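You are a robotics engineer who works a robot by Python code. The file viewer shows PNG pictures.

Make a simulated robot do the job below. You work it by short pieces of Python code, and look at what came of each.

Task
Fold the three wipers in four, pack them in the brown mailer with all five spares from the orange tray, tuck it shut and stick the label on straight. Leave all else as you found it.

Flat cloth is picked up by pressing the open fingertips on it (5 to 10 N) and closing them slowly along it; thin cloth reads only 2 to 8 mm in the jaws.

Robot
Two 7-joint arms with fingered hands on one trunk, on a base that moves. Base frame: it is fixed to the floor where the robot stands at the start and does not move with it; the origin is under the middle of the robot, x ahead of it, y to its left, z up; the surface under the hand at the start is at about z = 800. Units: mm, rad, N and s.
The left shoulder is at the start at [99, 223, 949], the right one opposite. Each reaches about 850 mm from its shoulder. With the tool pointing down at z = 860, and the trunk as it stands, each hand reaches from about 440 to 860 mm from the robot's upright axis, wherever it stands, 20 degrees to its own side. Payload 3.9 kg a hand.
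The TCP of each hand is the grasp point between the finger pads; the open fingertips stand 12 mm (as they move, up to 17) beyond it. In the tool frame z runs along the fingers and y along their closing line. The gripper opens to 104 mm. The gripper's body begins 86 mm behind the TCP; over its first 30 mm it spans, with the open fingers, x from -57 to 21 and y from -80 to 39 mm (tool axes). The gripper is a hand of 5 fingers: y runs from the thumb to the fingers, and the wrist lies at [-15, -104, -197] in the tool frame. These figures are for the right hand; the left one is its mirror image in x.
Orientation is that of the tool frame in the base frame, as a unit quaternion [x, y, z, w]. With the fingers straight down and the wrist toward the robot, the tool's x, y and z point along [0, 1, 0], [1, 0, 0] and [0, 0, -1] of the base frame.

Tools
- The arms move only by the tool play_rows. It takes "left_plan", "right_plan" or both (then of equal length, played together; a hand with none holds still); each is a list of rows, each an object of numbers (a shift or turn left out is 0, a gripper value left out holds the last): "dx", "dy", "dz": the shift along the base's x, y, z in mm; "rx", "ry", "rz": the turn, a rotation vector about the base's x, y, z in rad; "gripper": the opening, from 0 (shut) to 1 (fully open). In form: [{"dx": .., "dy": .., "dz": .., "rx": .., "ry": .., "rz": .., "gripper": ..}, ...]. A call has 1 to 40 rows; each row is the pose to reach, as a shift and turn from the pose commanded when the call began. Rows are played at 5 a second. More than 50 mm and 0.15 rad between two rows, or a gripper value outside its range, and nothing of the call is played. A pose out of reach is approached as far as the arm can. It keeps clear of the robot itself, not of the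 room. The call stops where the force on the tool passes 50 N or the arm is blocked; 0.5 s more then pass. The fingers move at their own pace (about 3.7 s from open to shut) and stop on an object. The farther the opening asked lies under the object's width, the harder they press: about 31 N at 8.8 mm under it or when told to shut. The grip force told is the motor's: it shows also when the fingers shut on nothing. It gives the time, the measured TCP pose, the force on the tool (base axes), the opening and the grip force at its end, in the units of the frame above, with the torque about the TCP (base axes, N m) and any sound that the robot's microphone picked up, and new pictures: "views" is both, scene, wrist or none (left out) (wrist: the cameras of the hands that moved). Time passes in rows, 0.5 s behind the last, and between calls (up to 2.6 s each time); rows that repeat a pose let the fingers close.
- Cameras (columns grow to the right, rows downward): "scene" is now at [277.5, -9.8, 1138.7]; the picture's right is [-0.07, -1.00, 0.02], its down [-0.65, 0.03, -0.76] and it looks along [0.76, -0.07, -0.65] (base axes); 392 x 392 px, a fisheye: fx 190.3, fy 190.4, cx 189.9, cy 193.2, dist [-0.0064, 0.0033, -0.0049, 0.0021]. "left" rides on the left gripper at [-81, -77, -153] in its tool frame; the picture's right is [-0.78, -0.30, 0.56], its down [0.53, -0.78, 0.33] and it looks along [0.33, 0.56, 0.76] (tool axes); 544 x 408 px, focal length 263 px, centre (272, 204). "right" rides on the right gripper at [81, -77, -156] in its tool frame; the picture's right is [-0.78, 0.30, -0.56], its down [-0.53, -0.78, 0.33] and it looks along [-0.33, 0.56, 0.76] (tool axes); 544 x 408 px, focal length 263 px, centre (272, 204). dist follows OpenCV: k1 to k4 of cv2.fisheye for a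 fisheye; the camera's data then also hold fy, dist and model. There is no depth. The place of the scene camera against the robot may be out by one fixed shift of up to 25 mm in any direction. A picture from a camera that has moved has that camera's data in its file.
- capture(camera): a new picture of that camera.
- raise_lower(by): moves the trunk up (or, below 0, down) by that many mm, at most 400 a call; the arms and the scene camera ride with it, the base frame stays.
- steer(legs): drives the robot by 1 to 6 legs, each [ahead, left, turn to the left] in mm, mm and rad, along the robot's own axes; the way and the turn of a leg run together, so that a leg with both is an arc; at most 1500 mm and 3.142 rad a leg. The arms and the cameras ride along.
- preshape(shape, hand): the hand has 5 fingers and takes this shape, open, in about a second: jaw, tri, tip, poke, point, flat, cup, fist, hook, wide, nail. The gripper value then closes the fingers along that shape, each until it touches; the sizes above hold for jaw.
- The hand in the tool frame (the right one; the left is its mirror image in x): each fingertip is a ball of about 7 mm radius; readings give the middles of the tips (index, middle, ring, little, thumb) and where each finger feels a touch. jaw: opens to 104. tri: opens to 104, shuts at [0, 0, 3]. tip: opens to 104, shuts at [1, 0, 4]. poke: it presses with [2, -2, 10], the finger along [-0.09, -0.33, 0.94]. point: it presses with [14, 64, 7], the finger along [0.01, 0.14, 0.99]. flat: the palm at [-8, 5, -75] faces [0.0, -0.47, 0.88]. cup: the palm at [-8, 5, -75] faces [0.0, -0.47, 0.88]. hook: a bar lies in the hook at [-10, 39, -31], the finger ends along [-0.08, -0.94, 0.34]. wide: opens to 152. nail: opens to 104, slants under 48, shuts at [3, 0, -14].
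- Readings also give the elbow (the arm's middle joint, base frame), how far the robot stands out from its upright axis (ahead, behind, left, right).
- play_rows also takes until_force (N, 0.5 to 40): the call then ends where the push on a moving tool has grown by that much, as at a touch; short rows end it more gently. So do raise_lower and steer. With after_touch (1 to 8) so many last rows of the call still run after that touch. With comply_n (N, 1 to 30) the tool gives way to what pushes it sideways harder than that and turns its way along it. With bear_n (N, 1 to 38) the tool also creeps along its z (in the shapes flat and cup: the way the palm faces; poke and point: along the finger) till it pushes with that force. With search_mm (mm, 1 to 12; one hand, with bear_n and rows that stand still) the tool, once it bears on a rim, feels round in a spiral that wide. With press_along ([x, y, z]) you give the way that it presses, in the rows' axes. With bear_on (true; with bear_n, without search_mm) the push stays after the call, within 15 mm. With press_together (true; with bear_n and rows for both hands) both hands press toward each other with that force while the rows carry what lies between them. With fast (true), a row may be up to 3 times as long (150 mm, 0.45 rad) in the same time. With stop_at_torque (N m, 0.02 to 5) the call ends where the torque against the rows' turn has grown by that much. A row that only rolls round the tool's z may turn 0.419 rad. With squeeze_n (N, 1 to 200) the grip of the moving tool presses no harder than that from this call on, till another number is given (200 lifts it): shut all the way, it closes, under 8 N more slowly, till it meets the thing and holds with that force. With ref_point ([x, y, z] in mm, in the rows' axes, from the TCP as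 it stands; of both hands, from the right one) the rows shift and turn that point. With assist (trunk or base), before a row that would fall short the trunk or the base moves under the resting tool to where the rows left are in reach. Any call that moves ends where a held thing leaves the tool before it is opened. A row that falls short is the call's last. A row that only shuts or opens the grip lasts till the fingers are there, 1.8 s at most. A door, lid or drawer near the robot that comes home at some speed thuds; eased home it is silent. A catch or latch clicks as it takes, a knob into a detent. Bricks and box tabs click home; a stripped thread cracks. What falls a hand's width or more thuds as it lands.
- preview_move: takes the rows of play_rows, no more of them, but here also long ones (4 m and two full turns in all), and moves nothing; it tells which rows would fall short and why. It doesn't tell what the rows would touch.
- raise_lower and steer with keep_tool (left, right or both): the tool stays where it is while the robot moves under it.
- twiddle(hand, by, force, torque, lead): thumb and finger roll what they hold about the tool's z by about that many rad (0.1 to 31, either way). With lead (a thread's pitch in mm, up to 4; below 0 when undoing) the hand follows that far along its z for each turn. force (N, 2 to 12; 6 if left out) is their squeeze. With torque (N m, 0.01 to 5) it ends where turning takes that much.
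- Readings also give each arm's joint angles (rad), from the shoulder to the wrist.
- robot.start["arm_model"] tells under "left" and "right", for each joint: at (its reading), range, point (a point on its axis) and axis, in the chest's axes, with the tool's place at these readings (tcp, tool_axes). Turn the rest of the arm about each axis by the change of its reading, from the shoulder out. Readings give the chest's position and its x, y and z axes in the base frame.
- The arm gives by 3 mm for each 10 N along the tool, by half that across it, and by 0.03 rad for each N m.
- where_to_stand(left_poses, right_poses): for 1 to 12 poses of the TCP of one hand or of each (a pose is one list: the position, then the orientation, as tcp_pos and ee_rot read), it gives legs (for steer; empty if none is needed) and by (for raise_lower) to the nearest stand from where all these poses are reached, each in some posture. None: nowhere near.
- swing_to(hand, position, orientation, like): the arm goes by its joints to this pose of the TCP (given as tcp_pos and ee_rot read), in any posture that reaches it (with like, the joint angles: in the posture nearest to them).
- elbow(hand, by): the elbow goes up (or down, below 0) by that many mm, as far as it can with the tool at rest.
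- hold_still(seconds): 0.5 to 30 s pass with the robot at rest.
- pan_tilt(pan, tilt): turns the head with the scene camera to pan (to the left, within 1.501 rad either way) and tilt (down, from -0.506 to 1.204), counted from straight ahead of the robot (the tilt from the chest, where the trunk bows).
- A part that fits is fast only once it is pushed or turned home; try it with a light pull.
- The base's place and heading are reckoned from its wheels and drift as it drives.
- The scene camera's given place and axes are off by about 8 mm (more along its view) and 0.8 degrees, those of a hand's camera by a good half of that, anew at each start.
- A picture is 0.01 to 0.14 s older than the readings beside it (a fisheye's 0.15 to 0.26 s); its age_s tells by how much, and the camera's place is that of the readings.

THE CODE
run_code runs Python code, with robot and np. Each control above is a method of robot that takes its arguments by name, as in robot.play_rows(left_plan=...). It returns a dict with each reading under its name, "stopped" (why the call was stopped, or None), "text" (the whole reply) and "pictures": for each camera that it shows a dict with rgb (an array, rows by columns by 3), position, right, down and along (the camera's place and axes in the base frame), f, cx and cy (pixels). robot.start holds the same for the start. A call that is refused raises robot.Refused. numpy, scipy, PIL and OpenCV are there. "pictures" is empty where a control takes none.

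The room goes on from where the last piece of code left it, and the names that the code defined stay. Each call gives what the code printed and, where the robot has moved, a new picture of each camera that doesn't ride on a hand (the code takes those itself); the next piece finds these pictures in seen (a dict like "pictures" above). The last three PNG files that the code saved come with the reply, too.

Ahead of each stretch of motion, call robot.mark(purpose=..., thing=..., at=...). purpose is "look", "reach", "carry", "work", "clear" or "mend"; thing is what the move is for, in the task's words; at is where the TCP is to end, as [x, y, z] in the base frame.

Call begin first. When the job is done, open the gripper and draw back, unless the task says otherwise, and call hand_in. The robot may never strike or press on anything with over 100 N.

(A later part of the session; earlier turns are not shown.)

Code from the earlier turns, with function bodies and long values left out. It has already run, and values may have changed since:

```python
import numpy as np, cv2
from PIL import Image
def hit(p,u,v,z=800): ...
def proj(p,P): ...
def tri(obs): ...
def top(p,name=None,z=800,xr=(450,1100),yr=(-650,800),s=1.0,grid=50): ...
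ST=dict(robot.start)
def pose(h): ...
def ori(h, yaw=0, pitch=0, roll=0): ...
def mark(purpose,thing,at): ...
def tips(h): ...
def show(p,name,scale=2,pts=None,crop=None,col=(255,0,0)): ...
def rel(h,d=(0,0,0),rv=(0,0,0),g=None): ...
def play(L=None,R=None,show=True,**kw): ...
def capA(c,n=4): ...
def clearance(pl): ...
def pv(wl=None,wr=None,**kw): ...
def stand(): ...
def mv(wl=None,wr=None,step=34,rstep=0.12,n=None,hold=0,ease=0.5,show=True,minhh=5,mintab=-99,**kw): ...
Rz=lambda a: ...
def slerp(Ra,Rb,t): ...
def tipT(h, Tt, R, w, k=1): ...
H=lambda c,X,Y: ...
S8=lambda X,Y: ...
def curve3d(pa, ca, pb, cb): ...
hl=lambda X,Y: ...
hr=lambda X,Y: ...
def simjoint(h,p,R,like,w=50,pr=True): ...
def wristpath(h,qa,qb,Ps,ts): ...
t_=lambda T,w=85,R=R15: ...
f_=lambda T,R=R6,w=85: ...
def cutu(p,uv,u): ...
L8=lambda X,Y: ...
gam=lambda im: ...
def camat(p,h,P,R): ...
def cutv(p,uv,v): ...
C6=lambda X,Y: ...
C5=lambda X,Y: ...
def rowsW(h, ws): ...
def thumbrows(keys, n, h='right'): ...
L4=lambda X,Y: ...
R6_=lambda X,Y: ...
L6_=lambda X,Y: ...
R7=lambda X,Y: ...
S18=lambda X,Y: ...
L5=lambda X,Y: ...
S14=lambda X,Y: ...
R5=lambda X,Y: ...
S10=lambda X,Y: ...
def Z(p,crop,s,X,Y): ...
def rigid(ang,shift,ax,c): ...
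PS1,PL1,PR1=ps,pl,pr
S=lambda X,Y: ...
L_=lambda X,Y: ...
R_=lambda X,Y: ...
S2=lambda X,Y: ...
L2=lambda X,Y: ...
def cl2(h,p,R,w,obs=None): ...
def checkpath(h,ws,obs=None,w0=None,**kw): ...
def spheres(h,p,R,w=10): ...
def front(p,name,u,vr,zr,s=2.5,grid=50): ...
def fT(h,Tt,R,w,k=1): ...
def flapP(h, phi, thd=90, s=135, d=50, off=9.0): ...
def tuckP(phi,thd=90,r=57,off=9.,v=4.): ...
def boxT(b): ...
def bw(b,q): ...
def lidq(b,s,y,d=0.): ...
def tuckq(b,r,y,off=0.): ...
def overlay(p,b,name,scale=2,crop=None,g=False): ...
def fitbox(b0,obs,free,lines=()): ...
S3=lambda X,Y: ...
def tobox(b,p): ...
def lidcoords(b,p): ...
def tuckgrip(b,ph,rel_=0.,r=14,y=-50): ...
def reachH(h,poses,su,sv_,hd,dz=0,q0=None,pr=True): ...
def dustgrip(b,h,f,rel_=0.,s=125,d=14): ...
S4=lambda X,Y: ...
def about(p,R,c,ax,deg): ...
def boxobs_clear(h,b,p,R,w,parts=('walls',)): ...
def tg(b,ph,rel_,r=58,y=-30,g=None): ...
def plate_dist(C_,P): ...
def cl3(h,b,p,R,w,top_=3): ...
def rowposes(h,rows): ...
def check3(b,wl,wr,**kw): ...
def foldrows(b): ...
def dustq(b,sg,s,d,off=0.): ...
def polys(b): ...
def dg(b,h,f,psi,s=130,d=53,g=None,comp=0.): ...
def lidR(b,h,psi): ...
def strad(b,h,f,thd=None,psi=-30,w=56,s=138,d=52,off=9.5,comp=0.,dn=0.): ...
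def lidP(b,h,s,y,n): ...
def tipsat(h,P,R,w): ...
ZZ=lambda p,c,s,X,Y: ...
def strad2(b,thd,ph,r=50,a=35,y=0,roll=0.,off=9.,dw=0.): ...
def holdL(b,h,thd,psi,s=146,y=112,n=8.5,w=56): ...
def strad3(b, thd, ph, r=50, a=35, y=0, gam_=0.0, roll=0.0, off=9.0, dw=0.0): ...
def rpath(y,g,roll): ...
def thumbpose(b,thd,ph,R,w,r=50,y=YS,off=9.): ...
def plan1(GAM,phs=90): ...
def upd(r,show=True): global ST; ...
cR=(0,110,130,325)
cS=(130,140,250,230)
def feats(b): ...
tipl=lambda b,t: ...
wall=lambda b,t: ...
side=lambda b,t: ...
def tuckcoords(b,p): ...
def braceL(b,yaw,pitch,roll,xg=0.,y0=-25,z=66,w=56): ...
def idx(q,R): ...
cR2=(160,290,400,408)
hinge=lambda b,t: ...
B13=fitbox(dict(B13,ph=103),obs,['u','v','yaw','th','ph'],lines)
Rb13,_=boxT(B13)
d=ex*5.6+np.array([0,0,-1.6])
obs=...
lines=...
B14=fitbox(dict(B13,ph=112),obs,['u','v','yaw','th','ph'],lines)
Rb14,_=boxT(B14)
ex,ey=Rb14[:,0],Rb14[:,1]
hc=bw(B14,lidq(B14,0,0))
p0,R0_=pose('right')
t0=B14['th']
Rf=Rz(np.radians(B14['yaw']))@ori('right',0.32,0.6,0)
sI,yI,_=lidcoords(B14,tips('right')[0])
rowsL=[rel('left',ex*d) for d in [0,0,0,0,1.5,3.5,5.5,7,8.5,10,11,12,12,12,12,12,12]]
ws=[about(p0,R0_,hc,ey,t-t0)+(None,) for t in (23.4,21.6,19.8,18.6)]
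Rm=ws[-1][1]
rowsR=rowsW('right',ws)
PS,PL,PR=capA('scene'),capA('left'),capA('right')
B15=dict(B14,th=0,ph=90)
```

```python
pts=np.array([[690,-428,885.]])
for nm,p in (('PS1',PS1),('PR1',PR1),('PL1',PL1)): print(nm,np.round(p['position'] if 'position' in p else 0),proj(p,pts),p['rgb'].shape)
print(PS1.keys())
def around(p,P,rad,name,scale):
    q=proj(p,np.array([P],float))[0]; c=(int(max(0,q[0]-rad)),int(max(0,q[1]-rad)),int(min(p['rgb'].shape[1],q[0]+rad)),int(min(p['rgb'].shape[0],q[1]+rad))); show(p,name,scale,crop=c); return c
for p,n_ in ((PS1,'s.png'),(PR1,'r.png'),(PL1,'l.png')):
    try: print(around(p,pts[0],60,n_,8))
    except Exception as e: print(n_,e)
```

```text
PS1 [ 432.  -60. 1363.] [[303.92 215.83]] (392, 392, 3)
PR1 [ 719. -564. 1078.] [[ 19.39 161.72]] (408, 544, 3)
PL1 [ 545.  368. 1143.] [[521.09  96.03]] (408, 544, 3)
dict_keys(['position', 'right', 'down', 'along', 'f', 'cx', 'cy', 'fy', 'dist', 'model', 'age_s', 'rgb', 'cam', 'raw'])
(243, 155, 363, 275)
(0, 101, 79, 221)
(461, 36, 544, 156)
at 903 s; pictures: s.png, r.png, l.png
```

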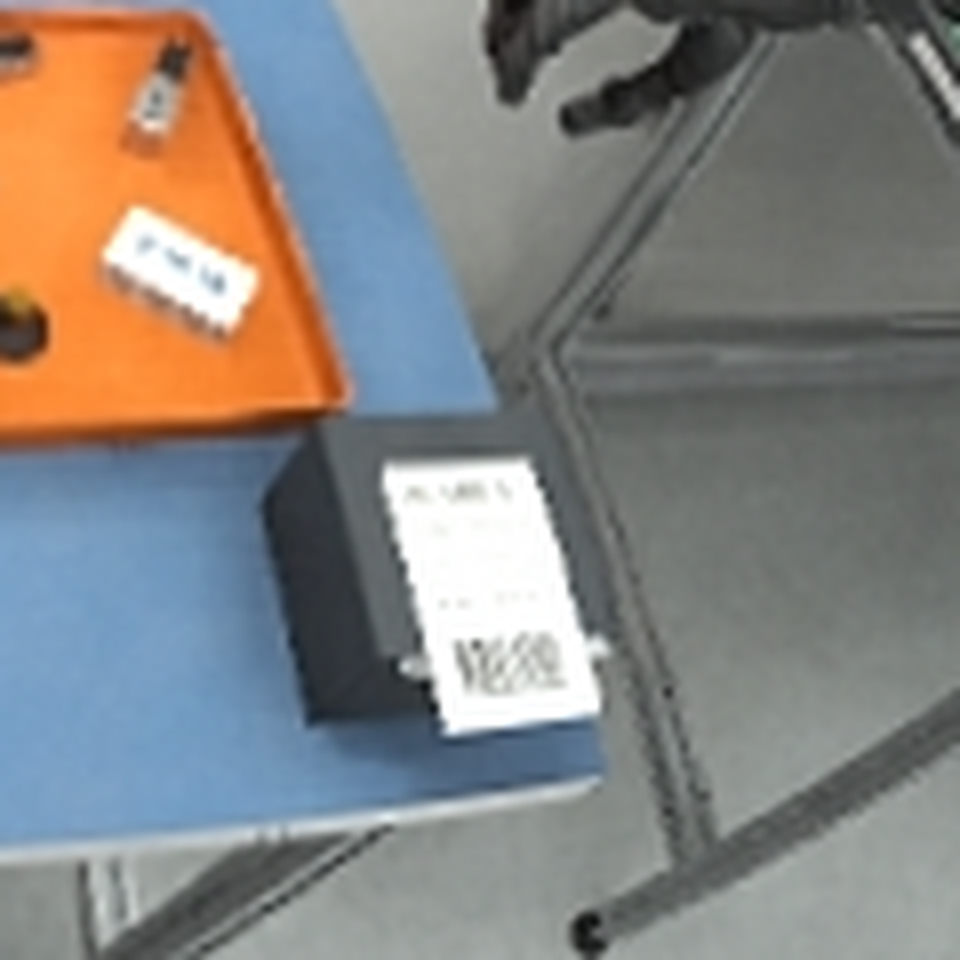

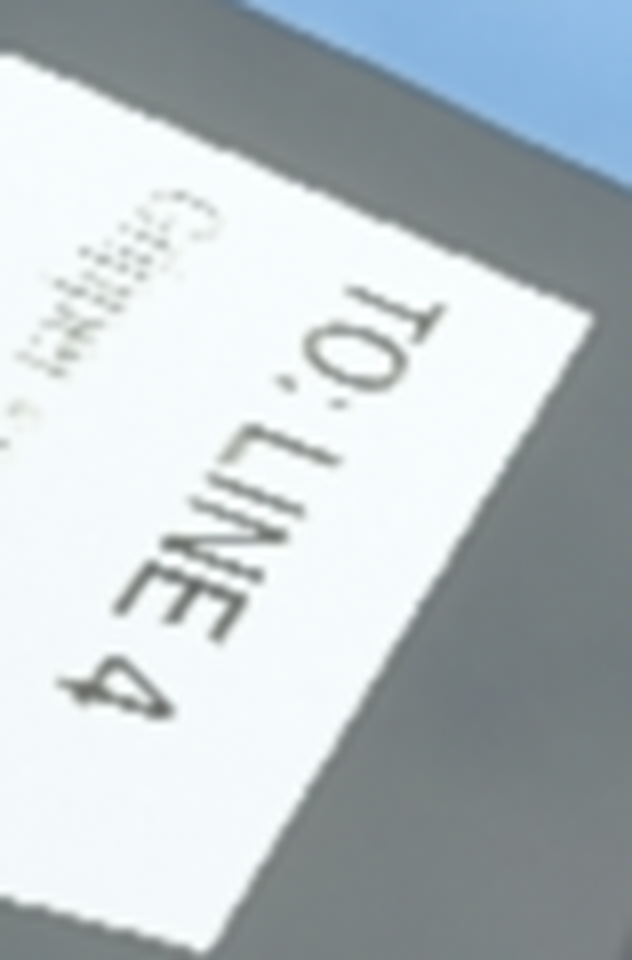

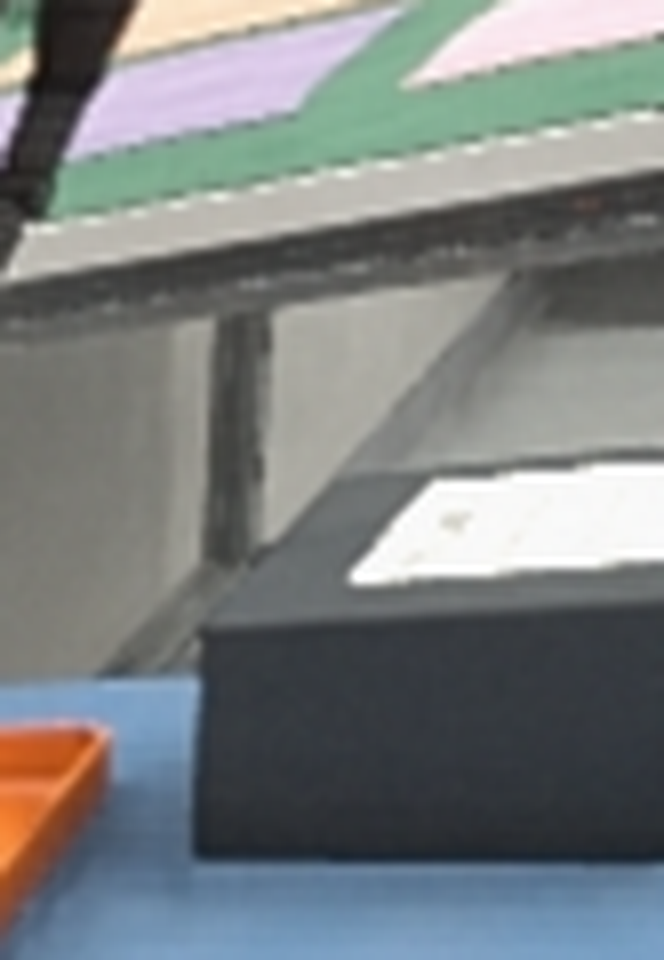

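```python
c1,c2,c3=(243,155,363,275),(0,101,79,221),(461,36,544,156)
FL=tri([ZZ(PS1,c1,8,384,464),ZZ(PR1,c2,8,596,318),ZZ(PL1,c3,8,347,583)]); FR=tri([ZZ(PS1,c1,8,530,458),ZZ(PR1,c2,8,208,952),ZZ(PL1,c3,8,434,480)])
print(FL,FR)
zl=(FL[0][2]+FR[0][2])/2
for nm,(X,Y) in dict(NL=(446,736),NR=(600,712),barL=(402,664),barR=(610,646),topNL=(380,655),topFL=(312,420),topFR=(548,412)).items(): print(nm,hit(*ZZ(PS1,c1,8,X,Y),zl))
for nm,(X,Y) in dict(botNL=(306,724),botFL=(264,505),tablecorner=(604,776)).items(): print(nm,hit(*ZZ(PS1,c1,8,X,Y),800.2))
print(tri([ZZ(PS1,c1,8,312,420),ZZ(PL1,c3,8,203,632)]),hit(*ZZ(PL1,c3,8,196,858),800.2))
show(PR1,'r.png',2)
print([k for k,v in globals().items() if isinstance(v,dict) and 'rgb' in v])
```

```text
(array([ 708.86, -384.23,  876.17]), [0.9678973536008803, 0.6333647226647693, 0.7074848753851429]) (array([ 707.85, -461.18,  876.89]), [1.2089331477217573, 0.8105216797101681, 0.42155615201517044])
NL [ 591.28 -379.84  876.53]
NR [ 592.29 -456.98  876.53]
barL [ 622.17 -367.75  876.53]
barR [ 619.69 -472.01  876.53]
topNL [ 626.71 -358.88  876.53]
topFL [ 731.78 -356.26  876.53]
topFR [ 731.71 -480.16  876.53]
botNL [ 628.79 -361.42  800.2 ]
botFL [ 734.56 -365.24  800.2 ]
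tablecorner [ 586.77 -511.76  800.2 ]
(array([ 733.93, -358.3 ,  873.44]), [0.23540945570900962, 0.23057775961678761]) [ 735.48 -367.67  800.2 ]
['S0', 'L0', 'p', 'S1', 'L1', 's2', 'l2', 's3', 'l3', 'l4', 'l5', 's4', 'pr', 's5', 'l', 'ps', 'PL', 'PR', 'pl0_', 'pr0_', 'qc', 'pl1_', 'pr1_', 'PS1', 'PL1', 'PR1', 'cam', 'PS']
at 903 s; pictures: r.png
```

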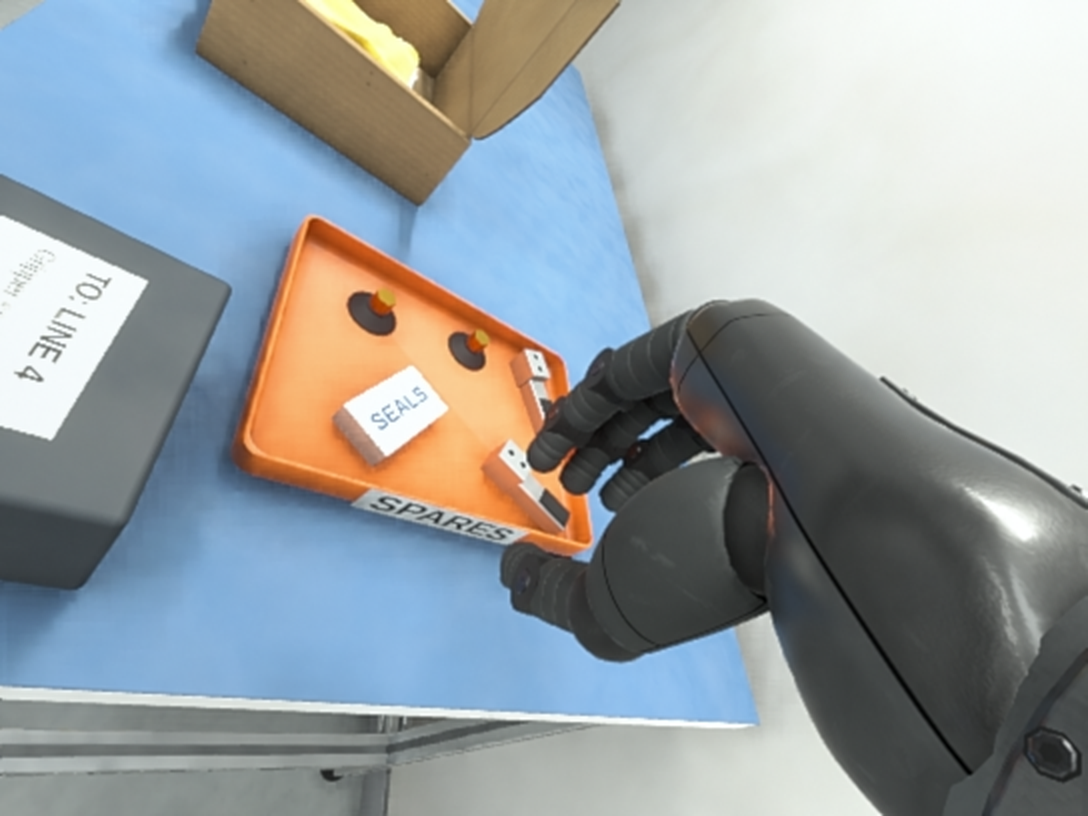

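```python
s0,hd0=stand(); print(s0,hd0,ST['right_elbow'] if 'right_elbow' in ST else [k for k in ST])
for dz in (0,-100,-200):
  for yaw in (0,-.2,-.4):
    out=[]
    for pitch in (1.3,1.5):
        R=ori('right',yaw,pitch,0); P=np.array([600,-419,876.]); pre=P-R[:,2]*70
        o=reachH('right',[((pose('right')[0]+pre)/2+[0,0,60],slerp(pose('right')[1],R,.5)),(pre,R),(P,R)],s0[0],s0[1],hd0,dz=dz,pr=False)
        out.append(f"p{pitch}: {np.round(o[-1][0],1).tolist()} e{o[1][1]:.0f},{o[1][2]:.2f} e{o[2][1]:.0f},{o[2][2]:.2f}")
    print(dz,yaw,out)
for yaw in (0,-.2,-.4):
    R=ori('right',yaw,1.5,0); P=np.array([600,-419,876.]); pre=P-R[:,2]*70
    pv(None,[(pose('right')[0]+[-25,0,50],None),((pose('right')[0]+pre)/2+[-20,0,60],slerp(pose('right')[1],R,.5)),(pre,R),(P,R)])
for yaw in (0,-.2,.2,.4):
  for pitch in (1.0,1.25):
    R=Rz(np.radians(B15['yaw']))@ori('right',yaw,pitch,0); P=bw(B15,[-145,0,125])
    print(yaw,pitch,end=' '); pv(None,[(pose('right')[0]+[0,0,50],None),(P+[0,0,30],R),(P,R)])
```

```text
[258.08 188.35   0.  ] -0.227 [445.0, -293.0, 1125.0]
0 0 ['p1.3: [0.7, 1.3, -1.7, 1.3, -1.6, -1.3, 3.0] e6,0.23 e6,0.24', 'p1.5: [0.7, 1.2, -1.7, 1.2, -1.6, -1.5, 3.0] e8,0.28 e8,0.29']
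0 -0.2 ['p1.3: [0.5, 1.2, -1.4, 1.3, -1.6, -1.3, 3.0] e1,0.05 e2,0.07', 'p1.5: [0.5, 1.1, -1.5, 1.2, -1.6, -1.5, 3.0] e2,0.09 e3,0.13']
0 -0.4 ['p1.3: [0.1, 1.1, -0.8, 1.4, -1.6, -1.2, 2.9] e0,0.00 e0,0.00', 'p1.5: [0.2, 1.0, -0.9, 1.2, -1.7, -1.4, 3.0] e0,0.00 e0,0.00']
-100 0 ['p1.3: [1.1, 1.5, -1.9, 1.6, -1.6, -1.2, 3.0] e5,0.22 e4,0.20', 'p1.5: [0.9, 1.4, -1.8, 1.5, -1.6, -1.5, 3.0] e6,0.24 e5,0.23']
-100 -0.2 ['p1.3: [0.3, 1.5, -1.1, 1.6, -1.6, -1.2, 3.0] e1,0.02 e1,0.03', 'p1.5: [0.6, 1.4, -1.4, 1.5, -1.6, -1.4, 3.0] e1,0.04 e1,0.05']
-100 -0.4 ['p1.3: [-0.0, 1.4, -0.7, 1.7, -1.4, -1.2, 2.7] e0,0.00 e0,0.00', 'p1.5: [0.0, 1.2, -0.6, 1.6, -1.6, -1.3, 2.8] e0,0.00 e0,0.00']
-200 0 ['p1.3: [1.2, 1.7, -1.8, 1.8, -1.6, -0.9, 3.0] e5,0.25 e4,0.20', 'p1.5: [0.3, 1.6, -1.0, 1.7, -1.6, -1.2, 3.0] e6,0.24 e5,0.21']
-200 -0.2 ['p1.3: [1.1, 1.7, -1.7, 1.8, -1.5, -1.0, 3.0] e1,0.04 e0,0.01', 'p1.5: [0.5, 1.6, -1.1, 1.7, -1.5, -1.3, 3.0] e1,0.03 e0,0.02']
-200 -0.4 ['p1.3: [0.7, 1.7, -1.3, 1.9, -1.2, -1.1, 2.7] e0,0.00 e0,0.00', 'p1.5: [0.4, 1.6, -1.0, 1.8, -1.4, -1.3, 2.7] e0,0.00 e0,0.00']
22 rows: every row is in reach || hand-hand (91, 1, 0, 19)  table (np.float64(19.5), 21, 'right', 17)
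21 rows: every row is in reach || hand-hand (91, 1, 0, 19)  table (np.float64(19.5), 20, 'right', 17)
20 rows: every row is in reach || hand-hand (91, 1, 0, 19)  table (np.float64(19.1), 19, 'right', 17)
0 1.0 10 rows: every row is in reach || hand-hand (50, 7, 0, 19)  table (np.float64(57.5), 0, 'right', 16)
0 1.25 13 rows: every row is in reach || hand-hand (52, 10, 0, 19)  table (np.float64(54.0), 12, 'right', 3)
-0.2 1.0 12 rows: every row is in reach || hand-hand (54, 10, 0, 9)  table (np.float64(56.7), 0, 'right', 16)
-0.2 1.25 14 rows: every row is in reach || hand-hand (54, 11, 0, 19)  table (np.float64(47.3), 13, 'right', 3)
0.2 1.0 9 rows: every row is in reach || hand-hand (47, 6, 0, 19)  table (np.float64(57.3), 0, 'right', 16)
0.2 1.25 12 rows: every row is in reach || hand-hand (50, 9, 0, 19)  table (np.float64(55.8), 11, 'right', 3)
0.4 1.0 9 rows: every row is in reach || hand-hand (43, 6, 0, 19)  table (np.float64(57.1), 0, 'right', 16)
0.4 1.25 12 rows: every row is in reach || hand-hand (48, 9, 0, 12)  table (np.float64(52.2), 11, 'right', 3)
at 903 s; pictures: scene
```

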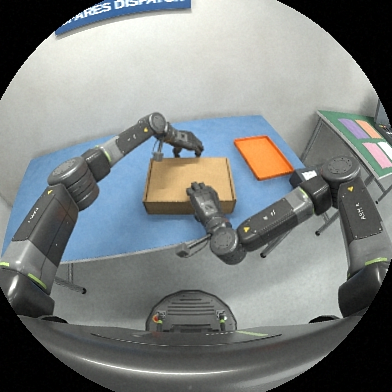

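```python
RLp=Rz(np.radians(B15['yaw']))@ori('left',1.3,0.12,0); PLw=bw(B15,[-75,178,135])
pl0,Rl0=pose('left'); pr0,Rr0=pose('right')
Rlab=ori('right',-.1,1.5,0); 
wl=[(pl0+ex*6+[0,0,48],slerp(Rl0,RLp,.15)),((pl0+PLw)/2+ex*12+[0,0,48],slerp(Rl0,RLp,.6)),(PLw,RLp)]
wr=[(pr0-ex*6+[0,0,22],Rr0),(pr0-ex*22-ey*12+[0,0,48],slerp(Rr0,Rlab,.06)),(pr0-ex*42-ey*45+[0,0,66],slerp(Rr0,Rlab,.16))]
check3(B15,wl,wr,step=30)
pv(wl,wr,step=30)
print(pv([(PLw,RLp),(bw(B15,[-80,105,60]),RLp),(bw(B15,[-165,80,60]),RLp)],None)is None)
mark('clear','mailer',wr[-1][0])
mv(wl,wr,step=30)
PS,PL,PR=capA('scene'),capA('left'),capA('right')
overlay(PS,B15,'s.png',8,crop=cS)
show(PL,'l.png',2); show(PR,'r.png',2)
```

```text
left [('back', 12), ('back', 25), ('back', 34), ('back', 40), ('lid', 46), ('lid', 48), ('left', 48), ('lid', 50), ('lid', 44), ('lid', 39)]
right [('lid', 3), ('lid', 13), ('lid', 22), ('front', 30), ('front', 35), ('front', 41), ('front', 47), ('front', 52), ('front', 57), ('front', 60)]
10 rows: every row is in reach || hand-hand (104, 0, 0, 9)  table (np.float64(47.1), 0, 'right', 16)
13 rows: every row is in reach || hand-hand (14, 12, 9, 19)  table (np.float64(41.4), 9, 'left', 16)
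False
10 rows hand-hand (104, 0, 0, 9)  table (np.float64(47.1), 0, 'right', 16)
t=906.0 stopped=None
 L uvz[842.4  230.01 932.6 ] z^[0.01, -0.12, -0.99] y^[0.04, -0.99, 0.12] F[-0.13  0.18 -0.2 ] w=56.4 g=0.0 q=[1.3, 0.7, -1.3, 1.3, -1.2, 1.1, 2.2]
 R uvz[628.45  41.2  935.6 ] z^[0.68, 0.03, -0.74] y^[0.73, 0.05, 0.68] F[ 0.61 -0.   -0.5 ] w=59.5 g=0.0 q=[1.4, 0.6, -2.2, 2.4, -0.5, -1.6, 1.9]
at 906 s; pictures: scene, s.png, l.png, r.png
```

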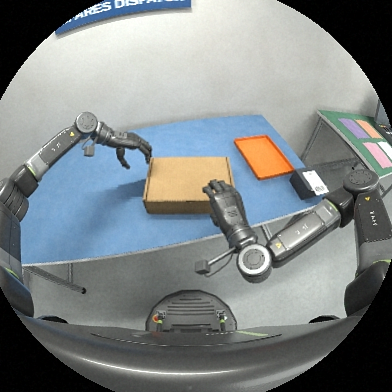

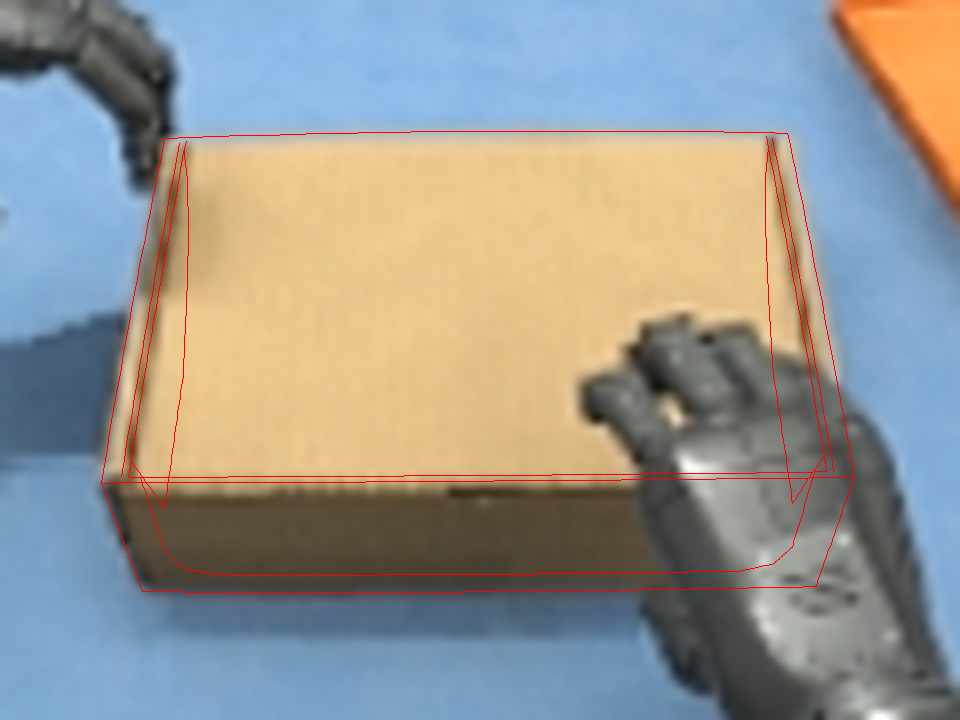

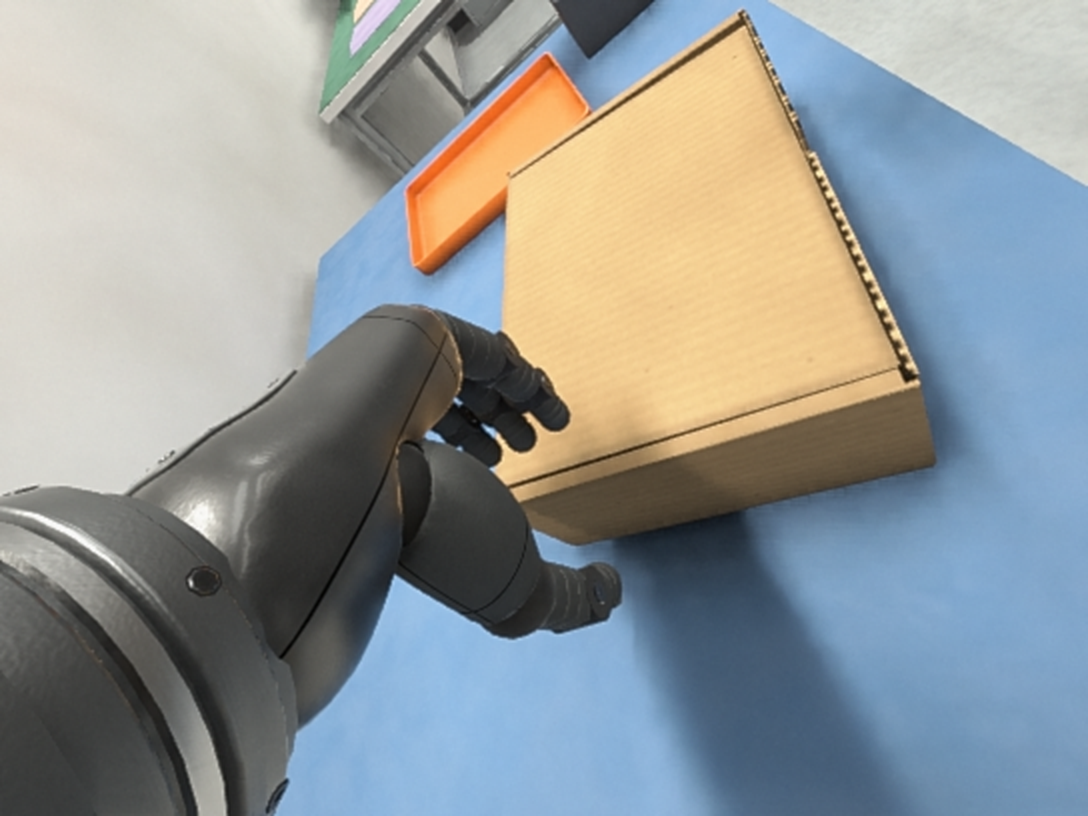

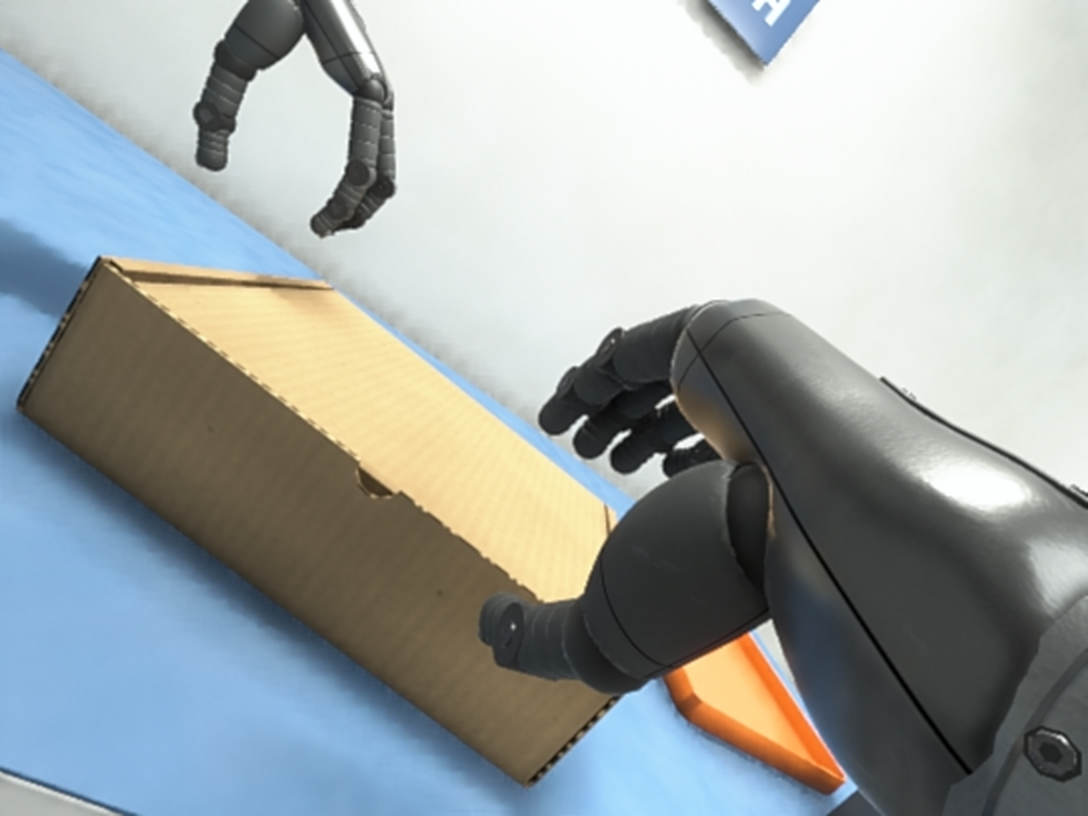

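```python
obs=[('rimFL',H(PL,919,381)),('botFL',H(PL,935,465)),('rimFR',H(PL,744,9)),('botBL',H(PL,578,546)),('rimBR',H(PL,507,174)),
     ('rimFL',H(PR,99,256)),('botFL',H(PR,17,407)),('botFR',H(PR,529,786)),('rimBL',H(PR,330,282)),('botFL',ZZ(PS,cS,8,138,590)),('rimFL',ZZ(PS,cS,8,102,490))]
B16=fitbox(dict(B15),obs,['u','v','yaw','dz'])
for cam_,nm in ((PL,'L'),(PR,'R')): fitbox(dict(B16),[o for o in obs if o[1][0] is cam_],['u','v','yaw'])
print(np.round(bw(B16,[-98,0,0]),1))
LAB=np.array([[708.9,-384.2,876.3],[707.9,-461.2,876.3],[592.3,-457,876.3],[591.3,-379.8,876.3]])
cS2=(280,150,350,215); show(PS,'s.png',12,pts=LAB,crop=cS2)
top(PS,'l.png',876.3,(540,780),(-540,-300),3,20)
```

```text
{'u': 873.5, 'v': 39.4, 'yaw': -13.1, 'th': 0.0, 'ph': 90.0, 'fl': 88.0, 'fr': 88.0, 'dz': -1.1, 'TD': 76.1, 'L': 195.1}
[-1.9, 1.2, -0.3, 0.7, -2.7, -0.7, -0.5, 0.9, -0.4, -1.1, -0.4, 0.6, -3.4, 2.4, 2.9, 5.3, -2.8, -0.4, 0.3, 0.4, -0.3, -0.8]
{'u': 872.5, 'v': 39.4, 'yaw': -13.1, 'th': 0.0, 'ph': 90.0, 'fl': 88.0, 'fr': 88.0, 'dz': -1.1, 'TD': 76.1, 'L': 195.1}
[-0.5, 0.4, 0.8, 0.1, -2.1, -1.3, 0.2, 0.5, 0.1, -1.5]
{'u': 877.8, 'v': 40.1, 'yaw': -13.5, 'th': 0.0, 'ph': 90.0, 'fl': 88.0, 'fr': 88.0, 'dz': -1.1, 'TD': 76.1, 'L': 195.1}
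[2.1, -1.0, -0.3, -0.7, 0.8, 0.9, -2.1, -0.9]
[778.   61.6 799.1]
at 906 s; pictures: s.png, l.png
```

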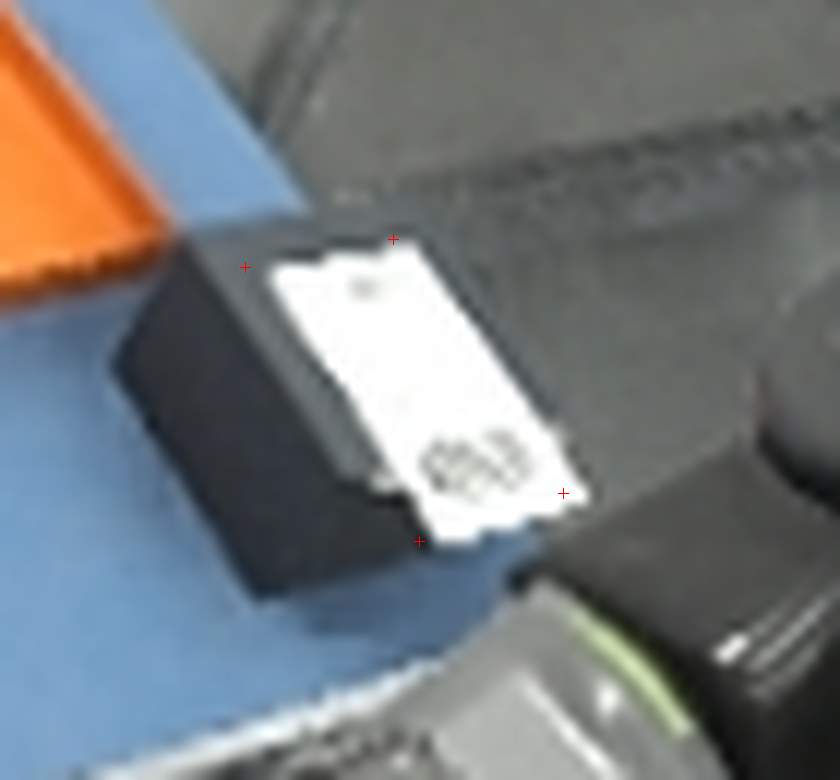

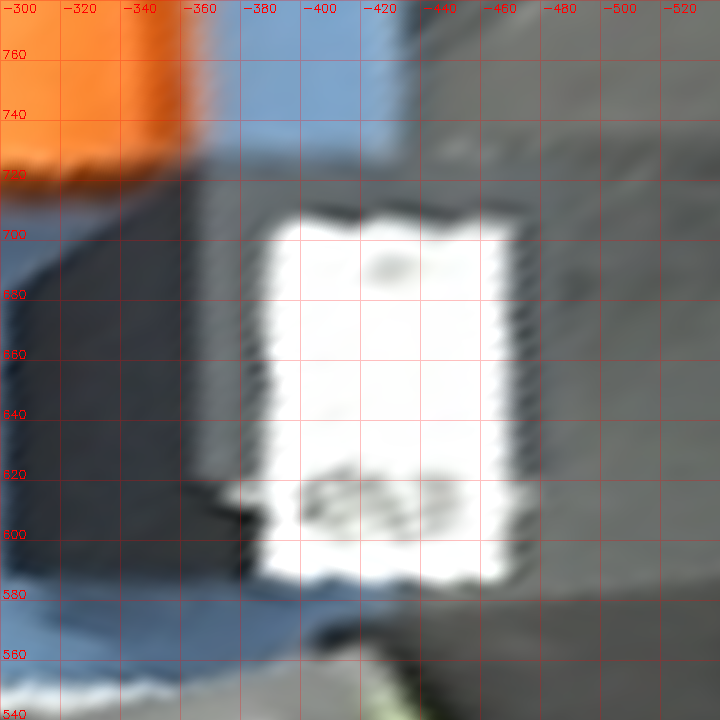

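```python
pr0,Rr0=pose('right'); Rpre=ori('right',-.05,1.44,0); Ppre=np.array([546,-424,884.])
wr=[(np.array([585,-130,940.]),slerp(Rr0,Rpre,.45),36),(np.array([548,-330,905.]),slerp(Rr0,Rpre,.88),36),(Ppre,Rpre,36)]
check3(B16,None,wr)
pv(None,wr+[(np.array([600,-428,876.]),ori('right',-.05,1.53,0))])
mark('reach','label',Ppre)
mv(None,wr)
PSold=PS; PS,PR=capA('scene'),capA('right')
show(PR,'r.png',2); show(PS,'s.png',10,crop=(260,140,360,240))
```

```text
Traceback (most recent call last):
  File "code339", line 21, in check3
    h=k[:-5]; print(h,[(c[0][0],c[0][1][0]) for c in (cl3(h,b,*q) for q in rowposes(h,rows))])
                                                     ^^^^^^^^^^^^^^^^^^^^^^^^^^^^^^^^^^^^^^^
  File "code339", line 21, in <genexpr>
    h=k[:-5]; print(h,[(c[0][0],c[0][1][0]) for c in (cl3(h,b,*q) for q in rowposes(h,rows))])
                                                      ~~~^^^^^^^^
  File "code339", line 7, in cl3
    C_,r_=spheres(h,np.array(p,float),R,w); PP=polys(b); out=dict(boxobs_clear(h,b,p,R,w))
                                                                  ~~~~~~~~~~~~^^^^^^^^^^^
  File "code337", line 12, in boxobs_clear
    best['table']=(round(float((C_[:,2]-r_-800.2)[C_[:,0]>560].min())),0)
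                               ~~~~~~~~~~~~~~~~~~~~~~~~~~~~~~~~~~~^^
ValueError: zero-size array to reduction operation minimum which has no identity
at 906 s; pictures: none, as the robot has not moved
```

```python
def boxobs_clear(h,b,p,R,w,parts=('walls',)):
    C_,r_=spheres(h,np.array(p,float),R,w); Q=tobox(b,C_); best={}
    for a,bb,c3_,nm in [((-198,-195),(-152,152),(0,88),'front'),((-198,3),(140,152),(0,88),'left'),((-198,3),(-152,-140),(0,88),'right'),((-1,3),(-152,152),(0,88),'back')]:
        q=np.stack([np.clip(Q[:,0],*a),np.clip(Q[:,1],*bb),np.clip(Q[:,2],*c3_)],1); d=np.linalg.norm(q-Q,axis=1)-r_; best[nm]=(round(float(d.min())),int(d.argmin()))
    q=np.stack([np.maximum(C_[:,0],570),C_[:,1],np.minimum(C_[:,2],800.2)],1); d=np.linalg.norm(q-C_,axis=1)-r_; best['table']=(round(float(d.min())),int(d.argmin()))
    return sorted(best.items(),key=lambda kv:kv[1][0])[:2]
check3(B16,None,wr)
pv(None,wr+[(np.array([600,-428,876.]),ori('right',-.05,1.53,0))])
mark('reach','label',Ppre)
mv(None,wr)
PSold=PS; PS,PR=capA('scene'),capA('right')
show(PR,'r.png',2); show(PS,'s.png',10,crop=(260,140,360,240))
```

```text
right [('front', 55), ('front', 56), ('front', 56), ('front', 59), ('front', 78), ('table', 107), ('table', 102), ('table', 94), ('table', 86), ('table', 78), ('table', 71), ('table', 65), ('table', 59), ('table', 54)]
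16 rows: every row is in reach || hand-hand (232, 0, 9, 19)  table (np.float64(29.0), 15, 'right', 17)
16 rows hand-hand (230, 0, 9, 19)  table (np.float64(60.5), 15, 'right', 16)
t=913.0 stopped=None
 L uvz[842.3  229.39 933.2 ] z^[0.01, -0.12, -0.99] y^[0.04, -0.99, 0.12] F[-0.49  0.53 -0.2 ] w=56.4 g=0.1 q=[1.3, 0.7, -1.3, 1.3, -1.2, 1.1, 2.2]
 R uvz[ 546.26 -423.63  884.1 ] z^[0.99, -0.06, -0.13] y^[0.13, -0.0, 0.99] F[-2.11  1.79 -1.6 ] w=33.5 g=0.0 q=[-0.1, 0.5, 0.5, 1.1, -0.3, 1.2, 0.9]
at 913 s; pictures: scene, r.png, s.png
```

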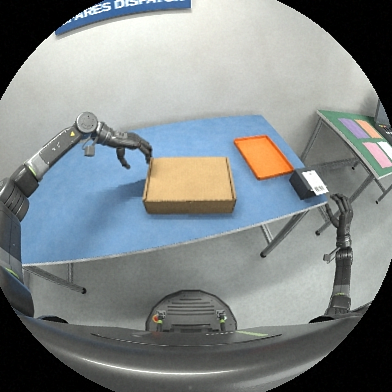

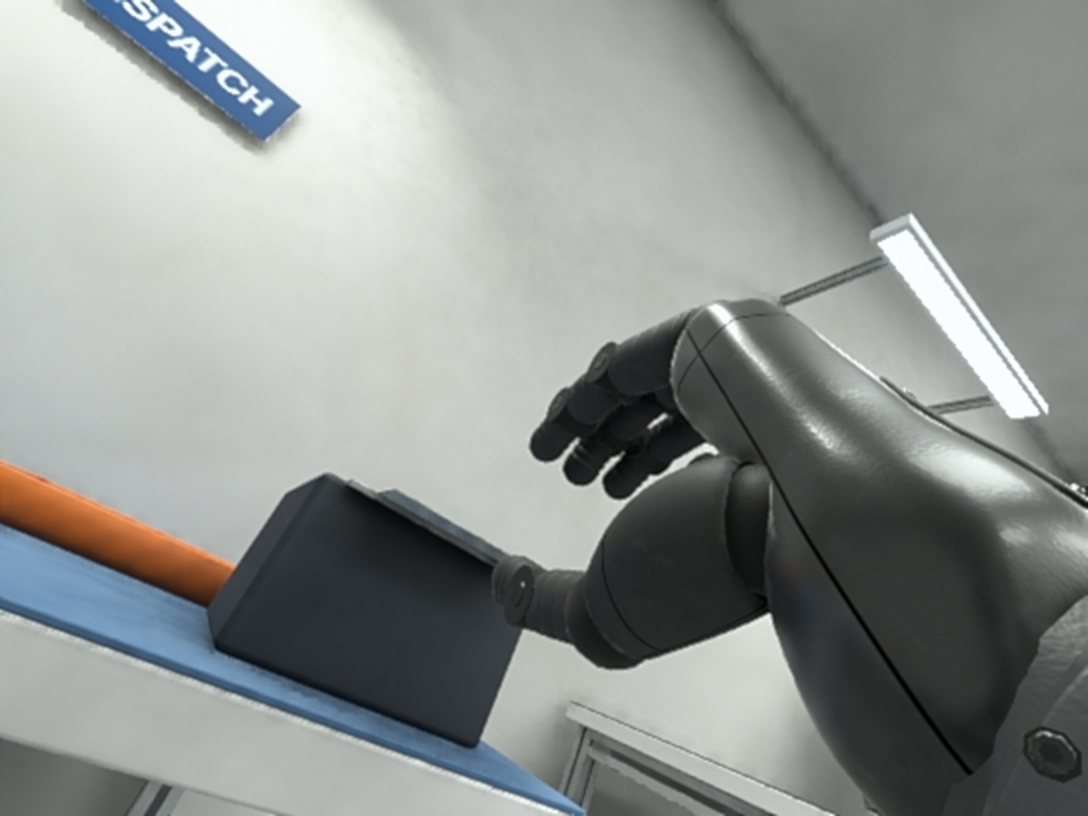

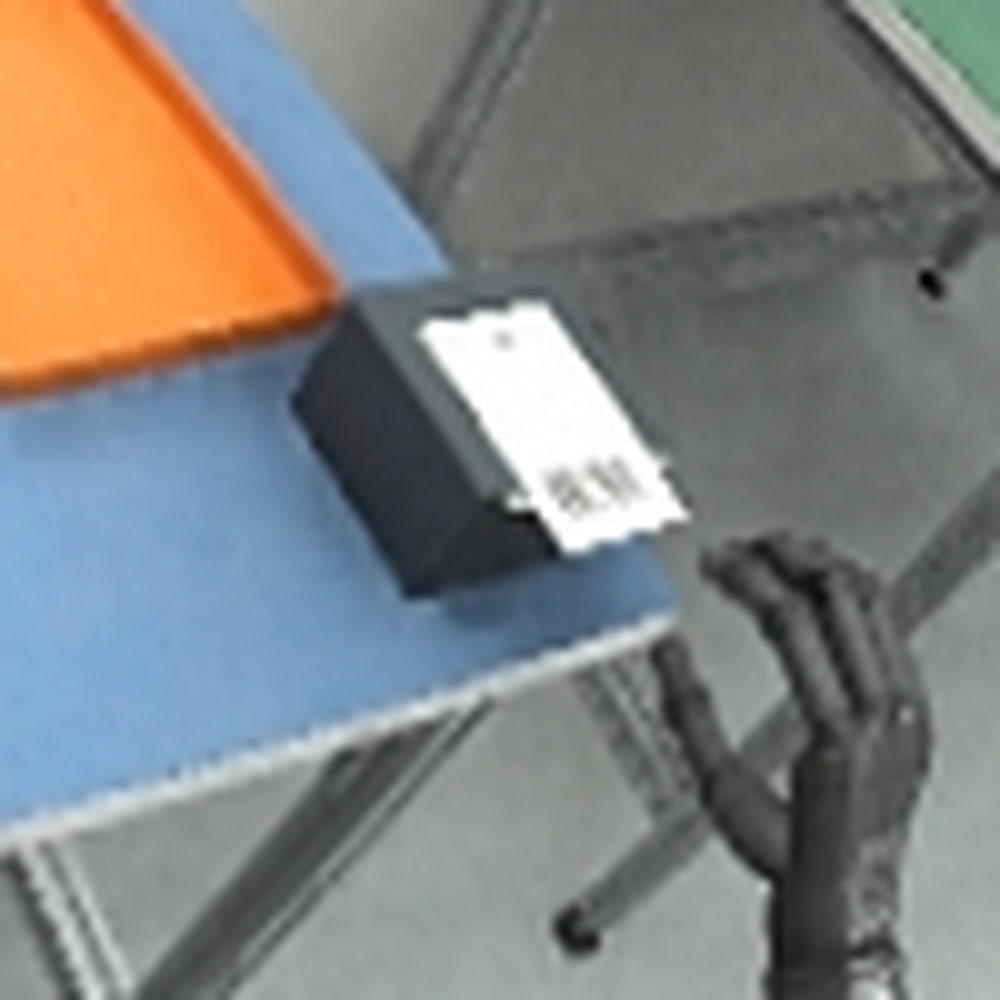

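```python
c4=(95,225,275,380); im=show(PR,None,6,crop=c4); Image.fromarray(gam(im)).save('r.png')
c5=(260,140,360,240)
show(PS,'s.png',10,crop=c5,pts=tips('right'))
```

```text
at 913 s; pictures: r.png, s.png
```

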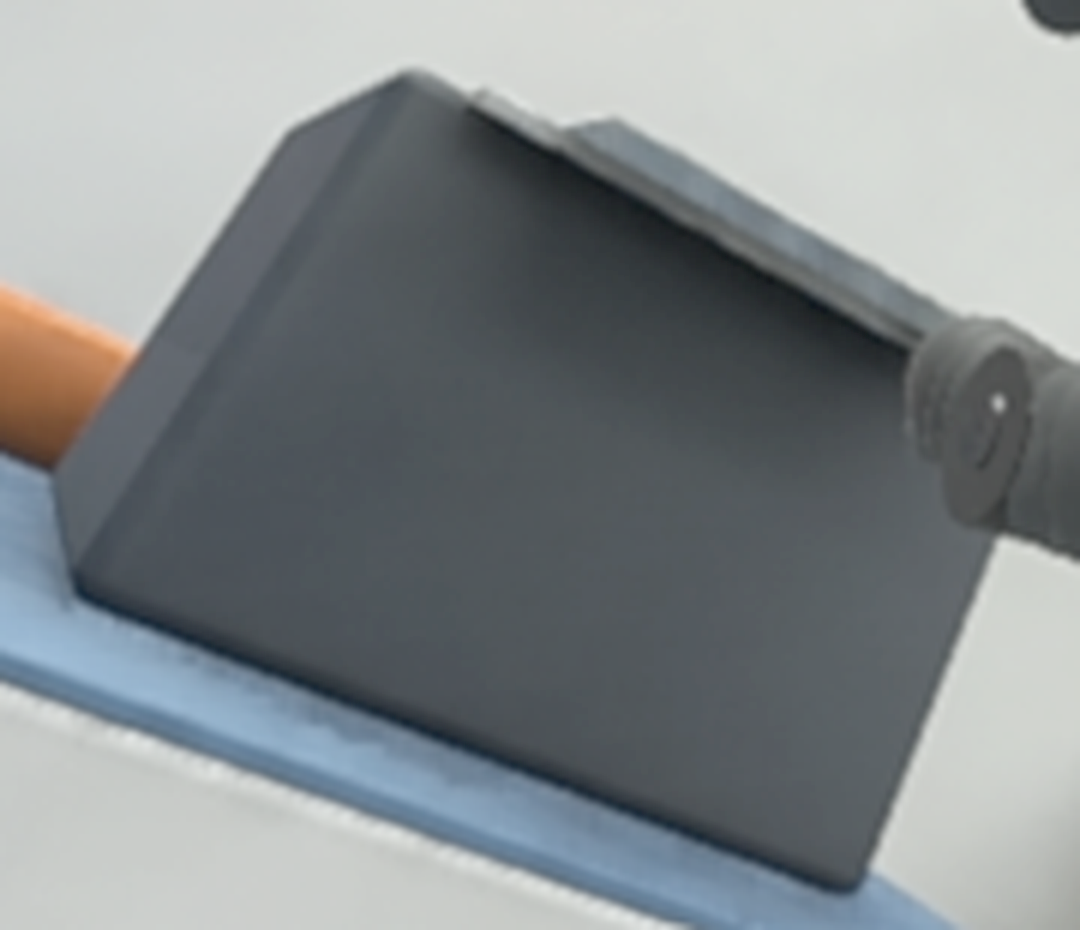

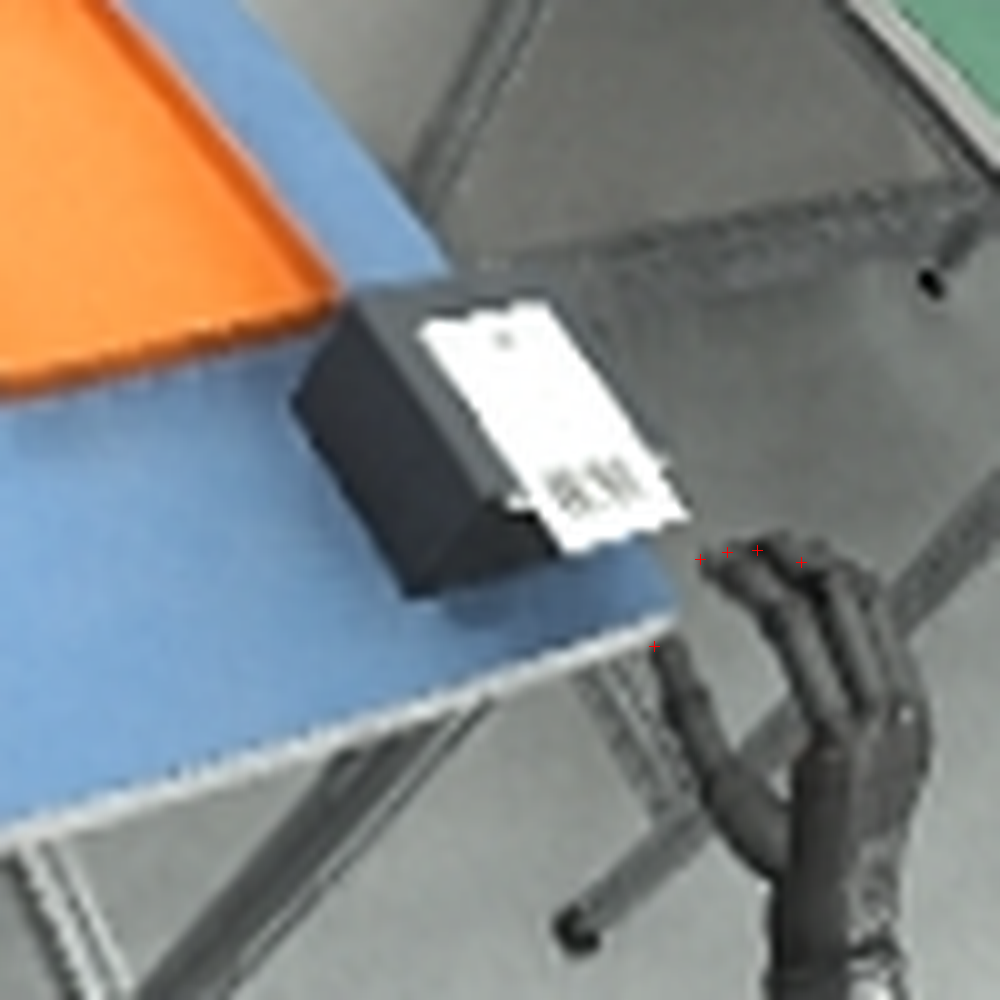

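```python
SS=lambda X,Y: ZZ(PS,c5,10,X-12,Y-4)
NL=tri([ZZ(PR,c4,6,617,119),SS(566,556)]); print('NL',NL)
print('bar',tri([ZZ(PR,c4,6,484,91),SS(508,503)]),'botNL',tri([ZZ(PR,c4,6,74,596),SS(410,600)]),hit(*ZZ(PR,c4,6,74,598),800.2),hit(*ZZ(PR,c4,6,862,894),800.2),'topNL',tri([ZZ(PR,c4,6,410,66),SS(478,503)]))
zl=NL[0][2]
for nm,(X,Y) in dict(NL=(566,556),NR=(692,518),FL=(417,326),FR=(546,300),barR=(668,462)).items(): print(nm,hit(*SS(X,Y),zl))
print('edge',hit(*ZZ(PR,c4,6,950,315),zl),hit(*ZZ(PR,c4,6,780,216),zl),'at bar',hit(*ZZ(PR,c4,6,562,130),zl))
print(np.round(tips('right'),1))
```

```text
NL (array([ 591.35, -385.9 ,  873.07]), [0.40403561413416483, 0.40353067395813635])
bar (array([ 620.3 , -374.38,  873.25]), [0.02326411655099162, 0.006081098256137519]) botNL (array([ 627.67, -366.49,  799.67]), [1.3179929246505522, 1.3174975315779567]) [ 614.75 -363.96  800.2 ] [ 619.97 -480.95  800.2 ] topNL (array([ 625.07, -363.63,  871.26]), [1.3400794557112836, 1.3397936543761941])
NL [ 591.34 -386.46  873.07]
NR [ 590.42 -467.34  873.07]
FL [ 710.96 -389.58  873.07]
FR [ 710.91 -471.76  873.07]
barR [ 618.23 -475.34  873.07]
edge [ 594.83 -443.16  873.07] [ 594.26 -412.68  873.07] at bar [ 616.35 -385.84  873.07]
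[[ 553.1 -418.   908.3]
 [ 552.5 -435.7  907.8]
 [ 548.1 -450.7  909.8]
 [ 535.6 -466.2  913.6]
 [ 545.9 -424.   858.7]]
at 913 s; pictures: none, as the robot has not moved
```

```python
Rg=ori('right',-.03,1.55,0); Pg=np.array([602,-424,873.5])
pr0,Rr0=pose('right')
ws=[(pr0+(Pg-pr0)*np.array([.25,.4,.5]),slerp(Rr0,Rg,.45),30),(pr0+(Pg-pr0)*np.array([.6,.85,.92]),slerp(Rr0,Rg,.85),26),(pr0+(Pg-pr0)*np.array([.88,1,1]),Rg,22),(Pg,Rg,18),(Pg,Rg,0),(Pg,Rg,0),(Pg,Rg,0)]
rows=rowsW('right',ws); print(robot.preview_move(right_plan=rows)['text'][:60])
mark('reach','label',Pg)
play(None,rows,squeeze_n=12)
PS,PR=capA('scene'),capA('right')
c4=(150,170,350,340); im=show(PR,None,5,crop=c4); Image.fromarray(gam(im)).save('r.png'); show(PS,'s.png',10,crop=c5)
print(np.round(tips('right'),1))
```

```text
every row is in reach
right fingertips at the last pose, as 
t=916.0 stopped=None
 L uvz[842.56 229.63 933.  ] z^[0.01, -0.12, -0.99] y^[0.04, -0.99, 0.12] F[-0.88  0.47 -0.3 ] w=56.4 g=0.0 q=[1.3, 0.7, -1.3, 1.3, -1.2, 1.1, 2.2]
 R uvz[ 602.28 -424.42  874.2 ] z^[1.0, -0.03, -0.02] y^[0.02, 0.0, 1.0] F[-1.32  1.31  2.  ] w=0.0 g=12.3 q=[0.2, 0.5, 0.4, 0.7, -0.3, 1.4, 0.8]
  > left_mean force: [-0.67, 0.59, -0.21]
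  > right_mean force: [-1.7, 1.93, 1.6]
  > right_touch: [[6.7, 1.6, 5.1], [-11.6, 1.1, 4.2], [-27.1, 1.7, -0.3], -, [1.3, 1.7, 1.9]]
[[ 606.7 -417.6  879.2]
 [ 606.  -434.1  880.1]
 [ 601.  -451.3  881.3]
 [ 589.  -467.2  876.3]
 [ 604.  -423.8  869.1]]
at 916 s; pictures: scene, r.png, s.png
```

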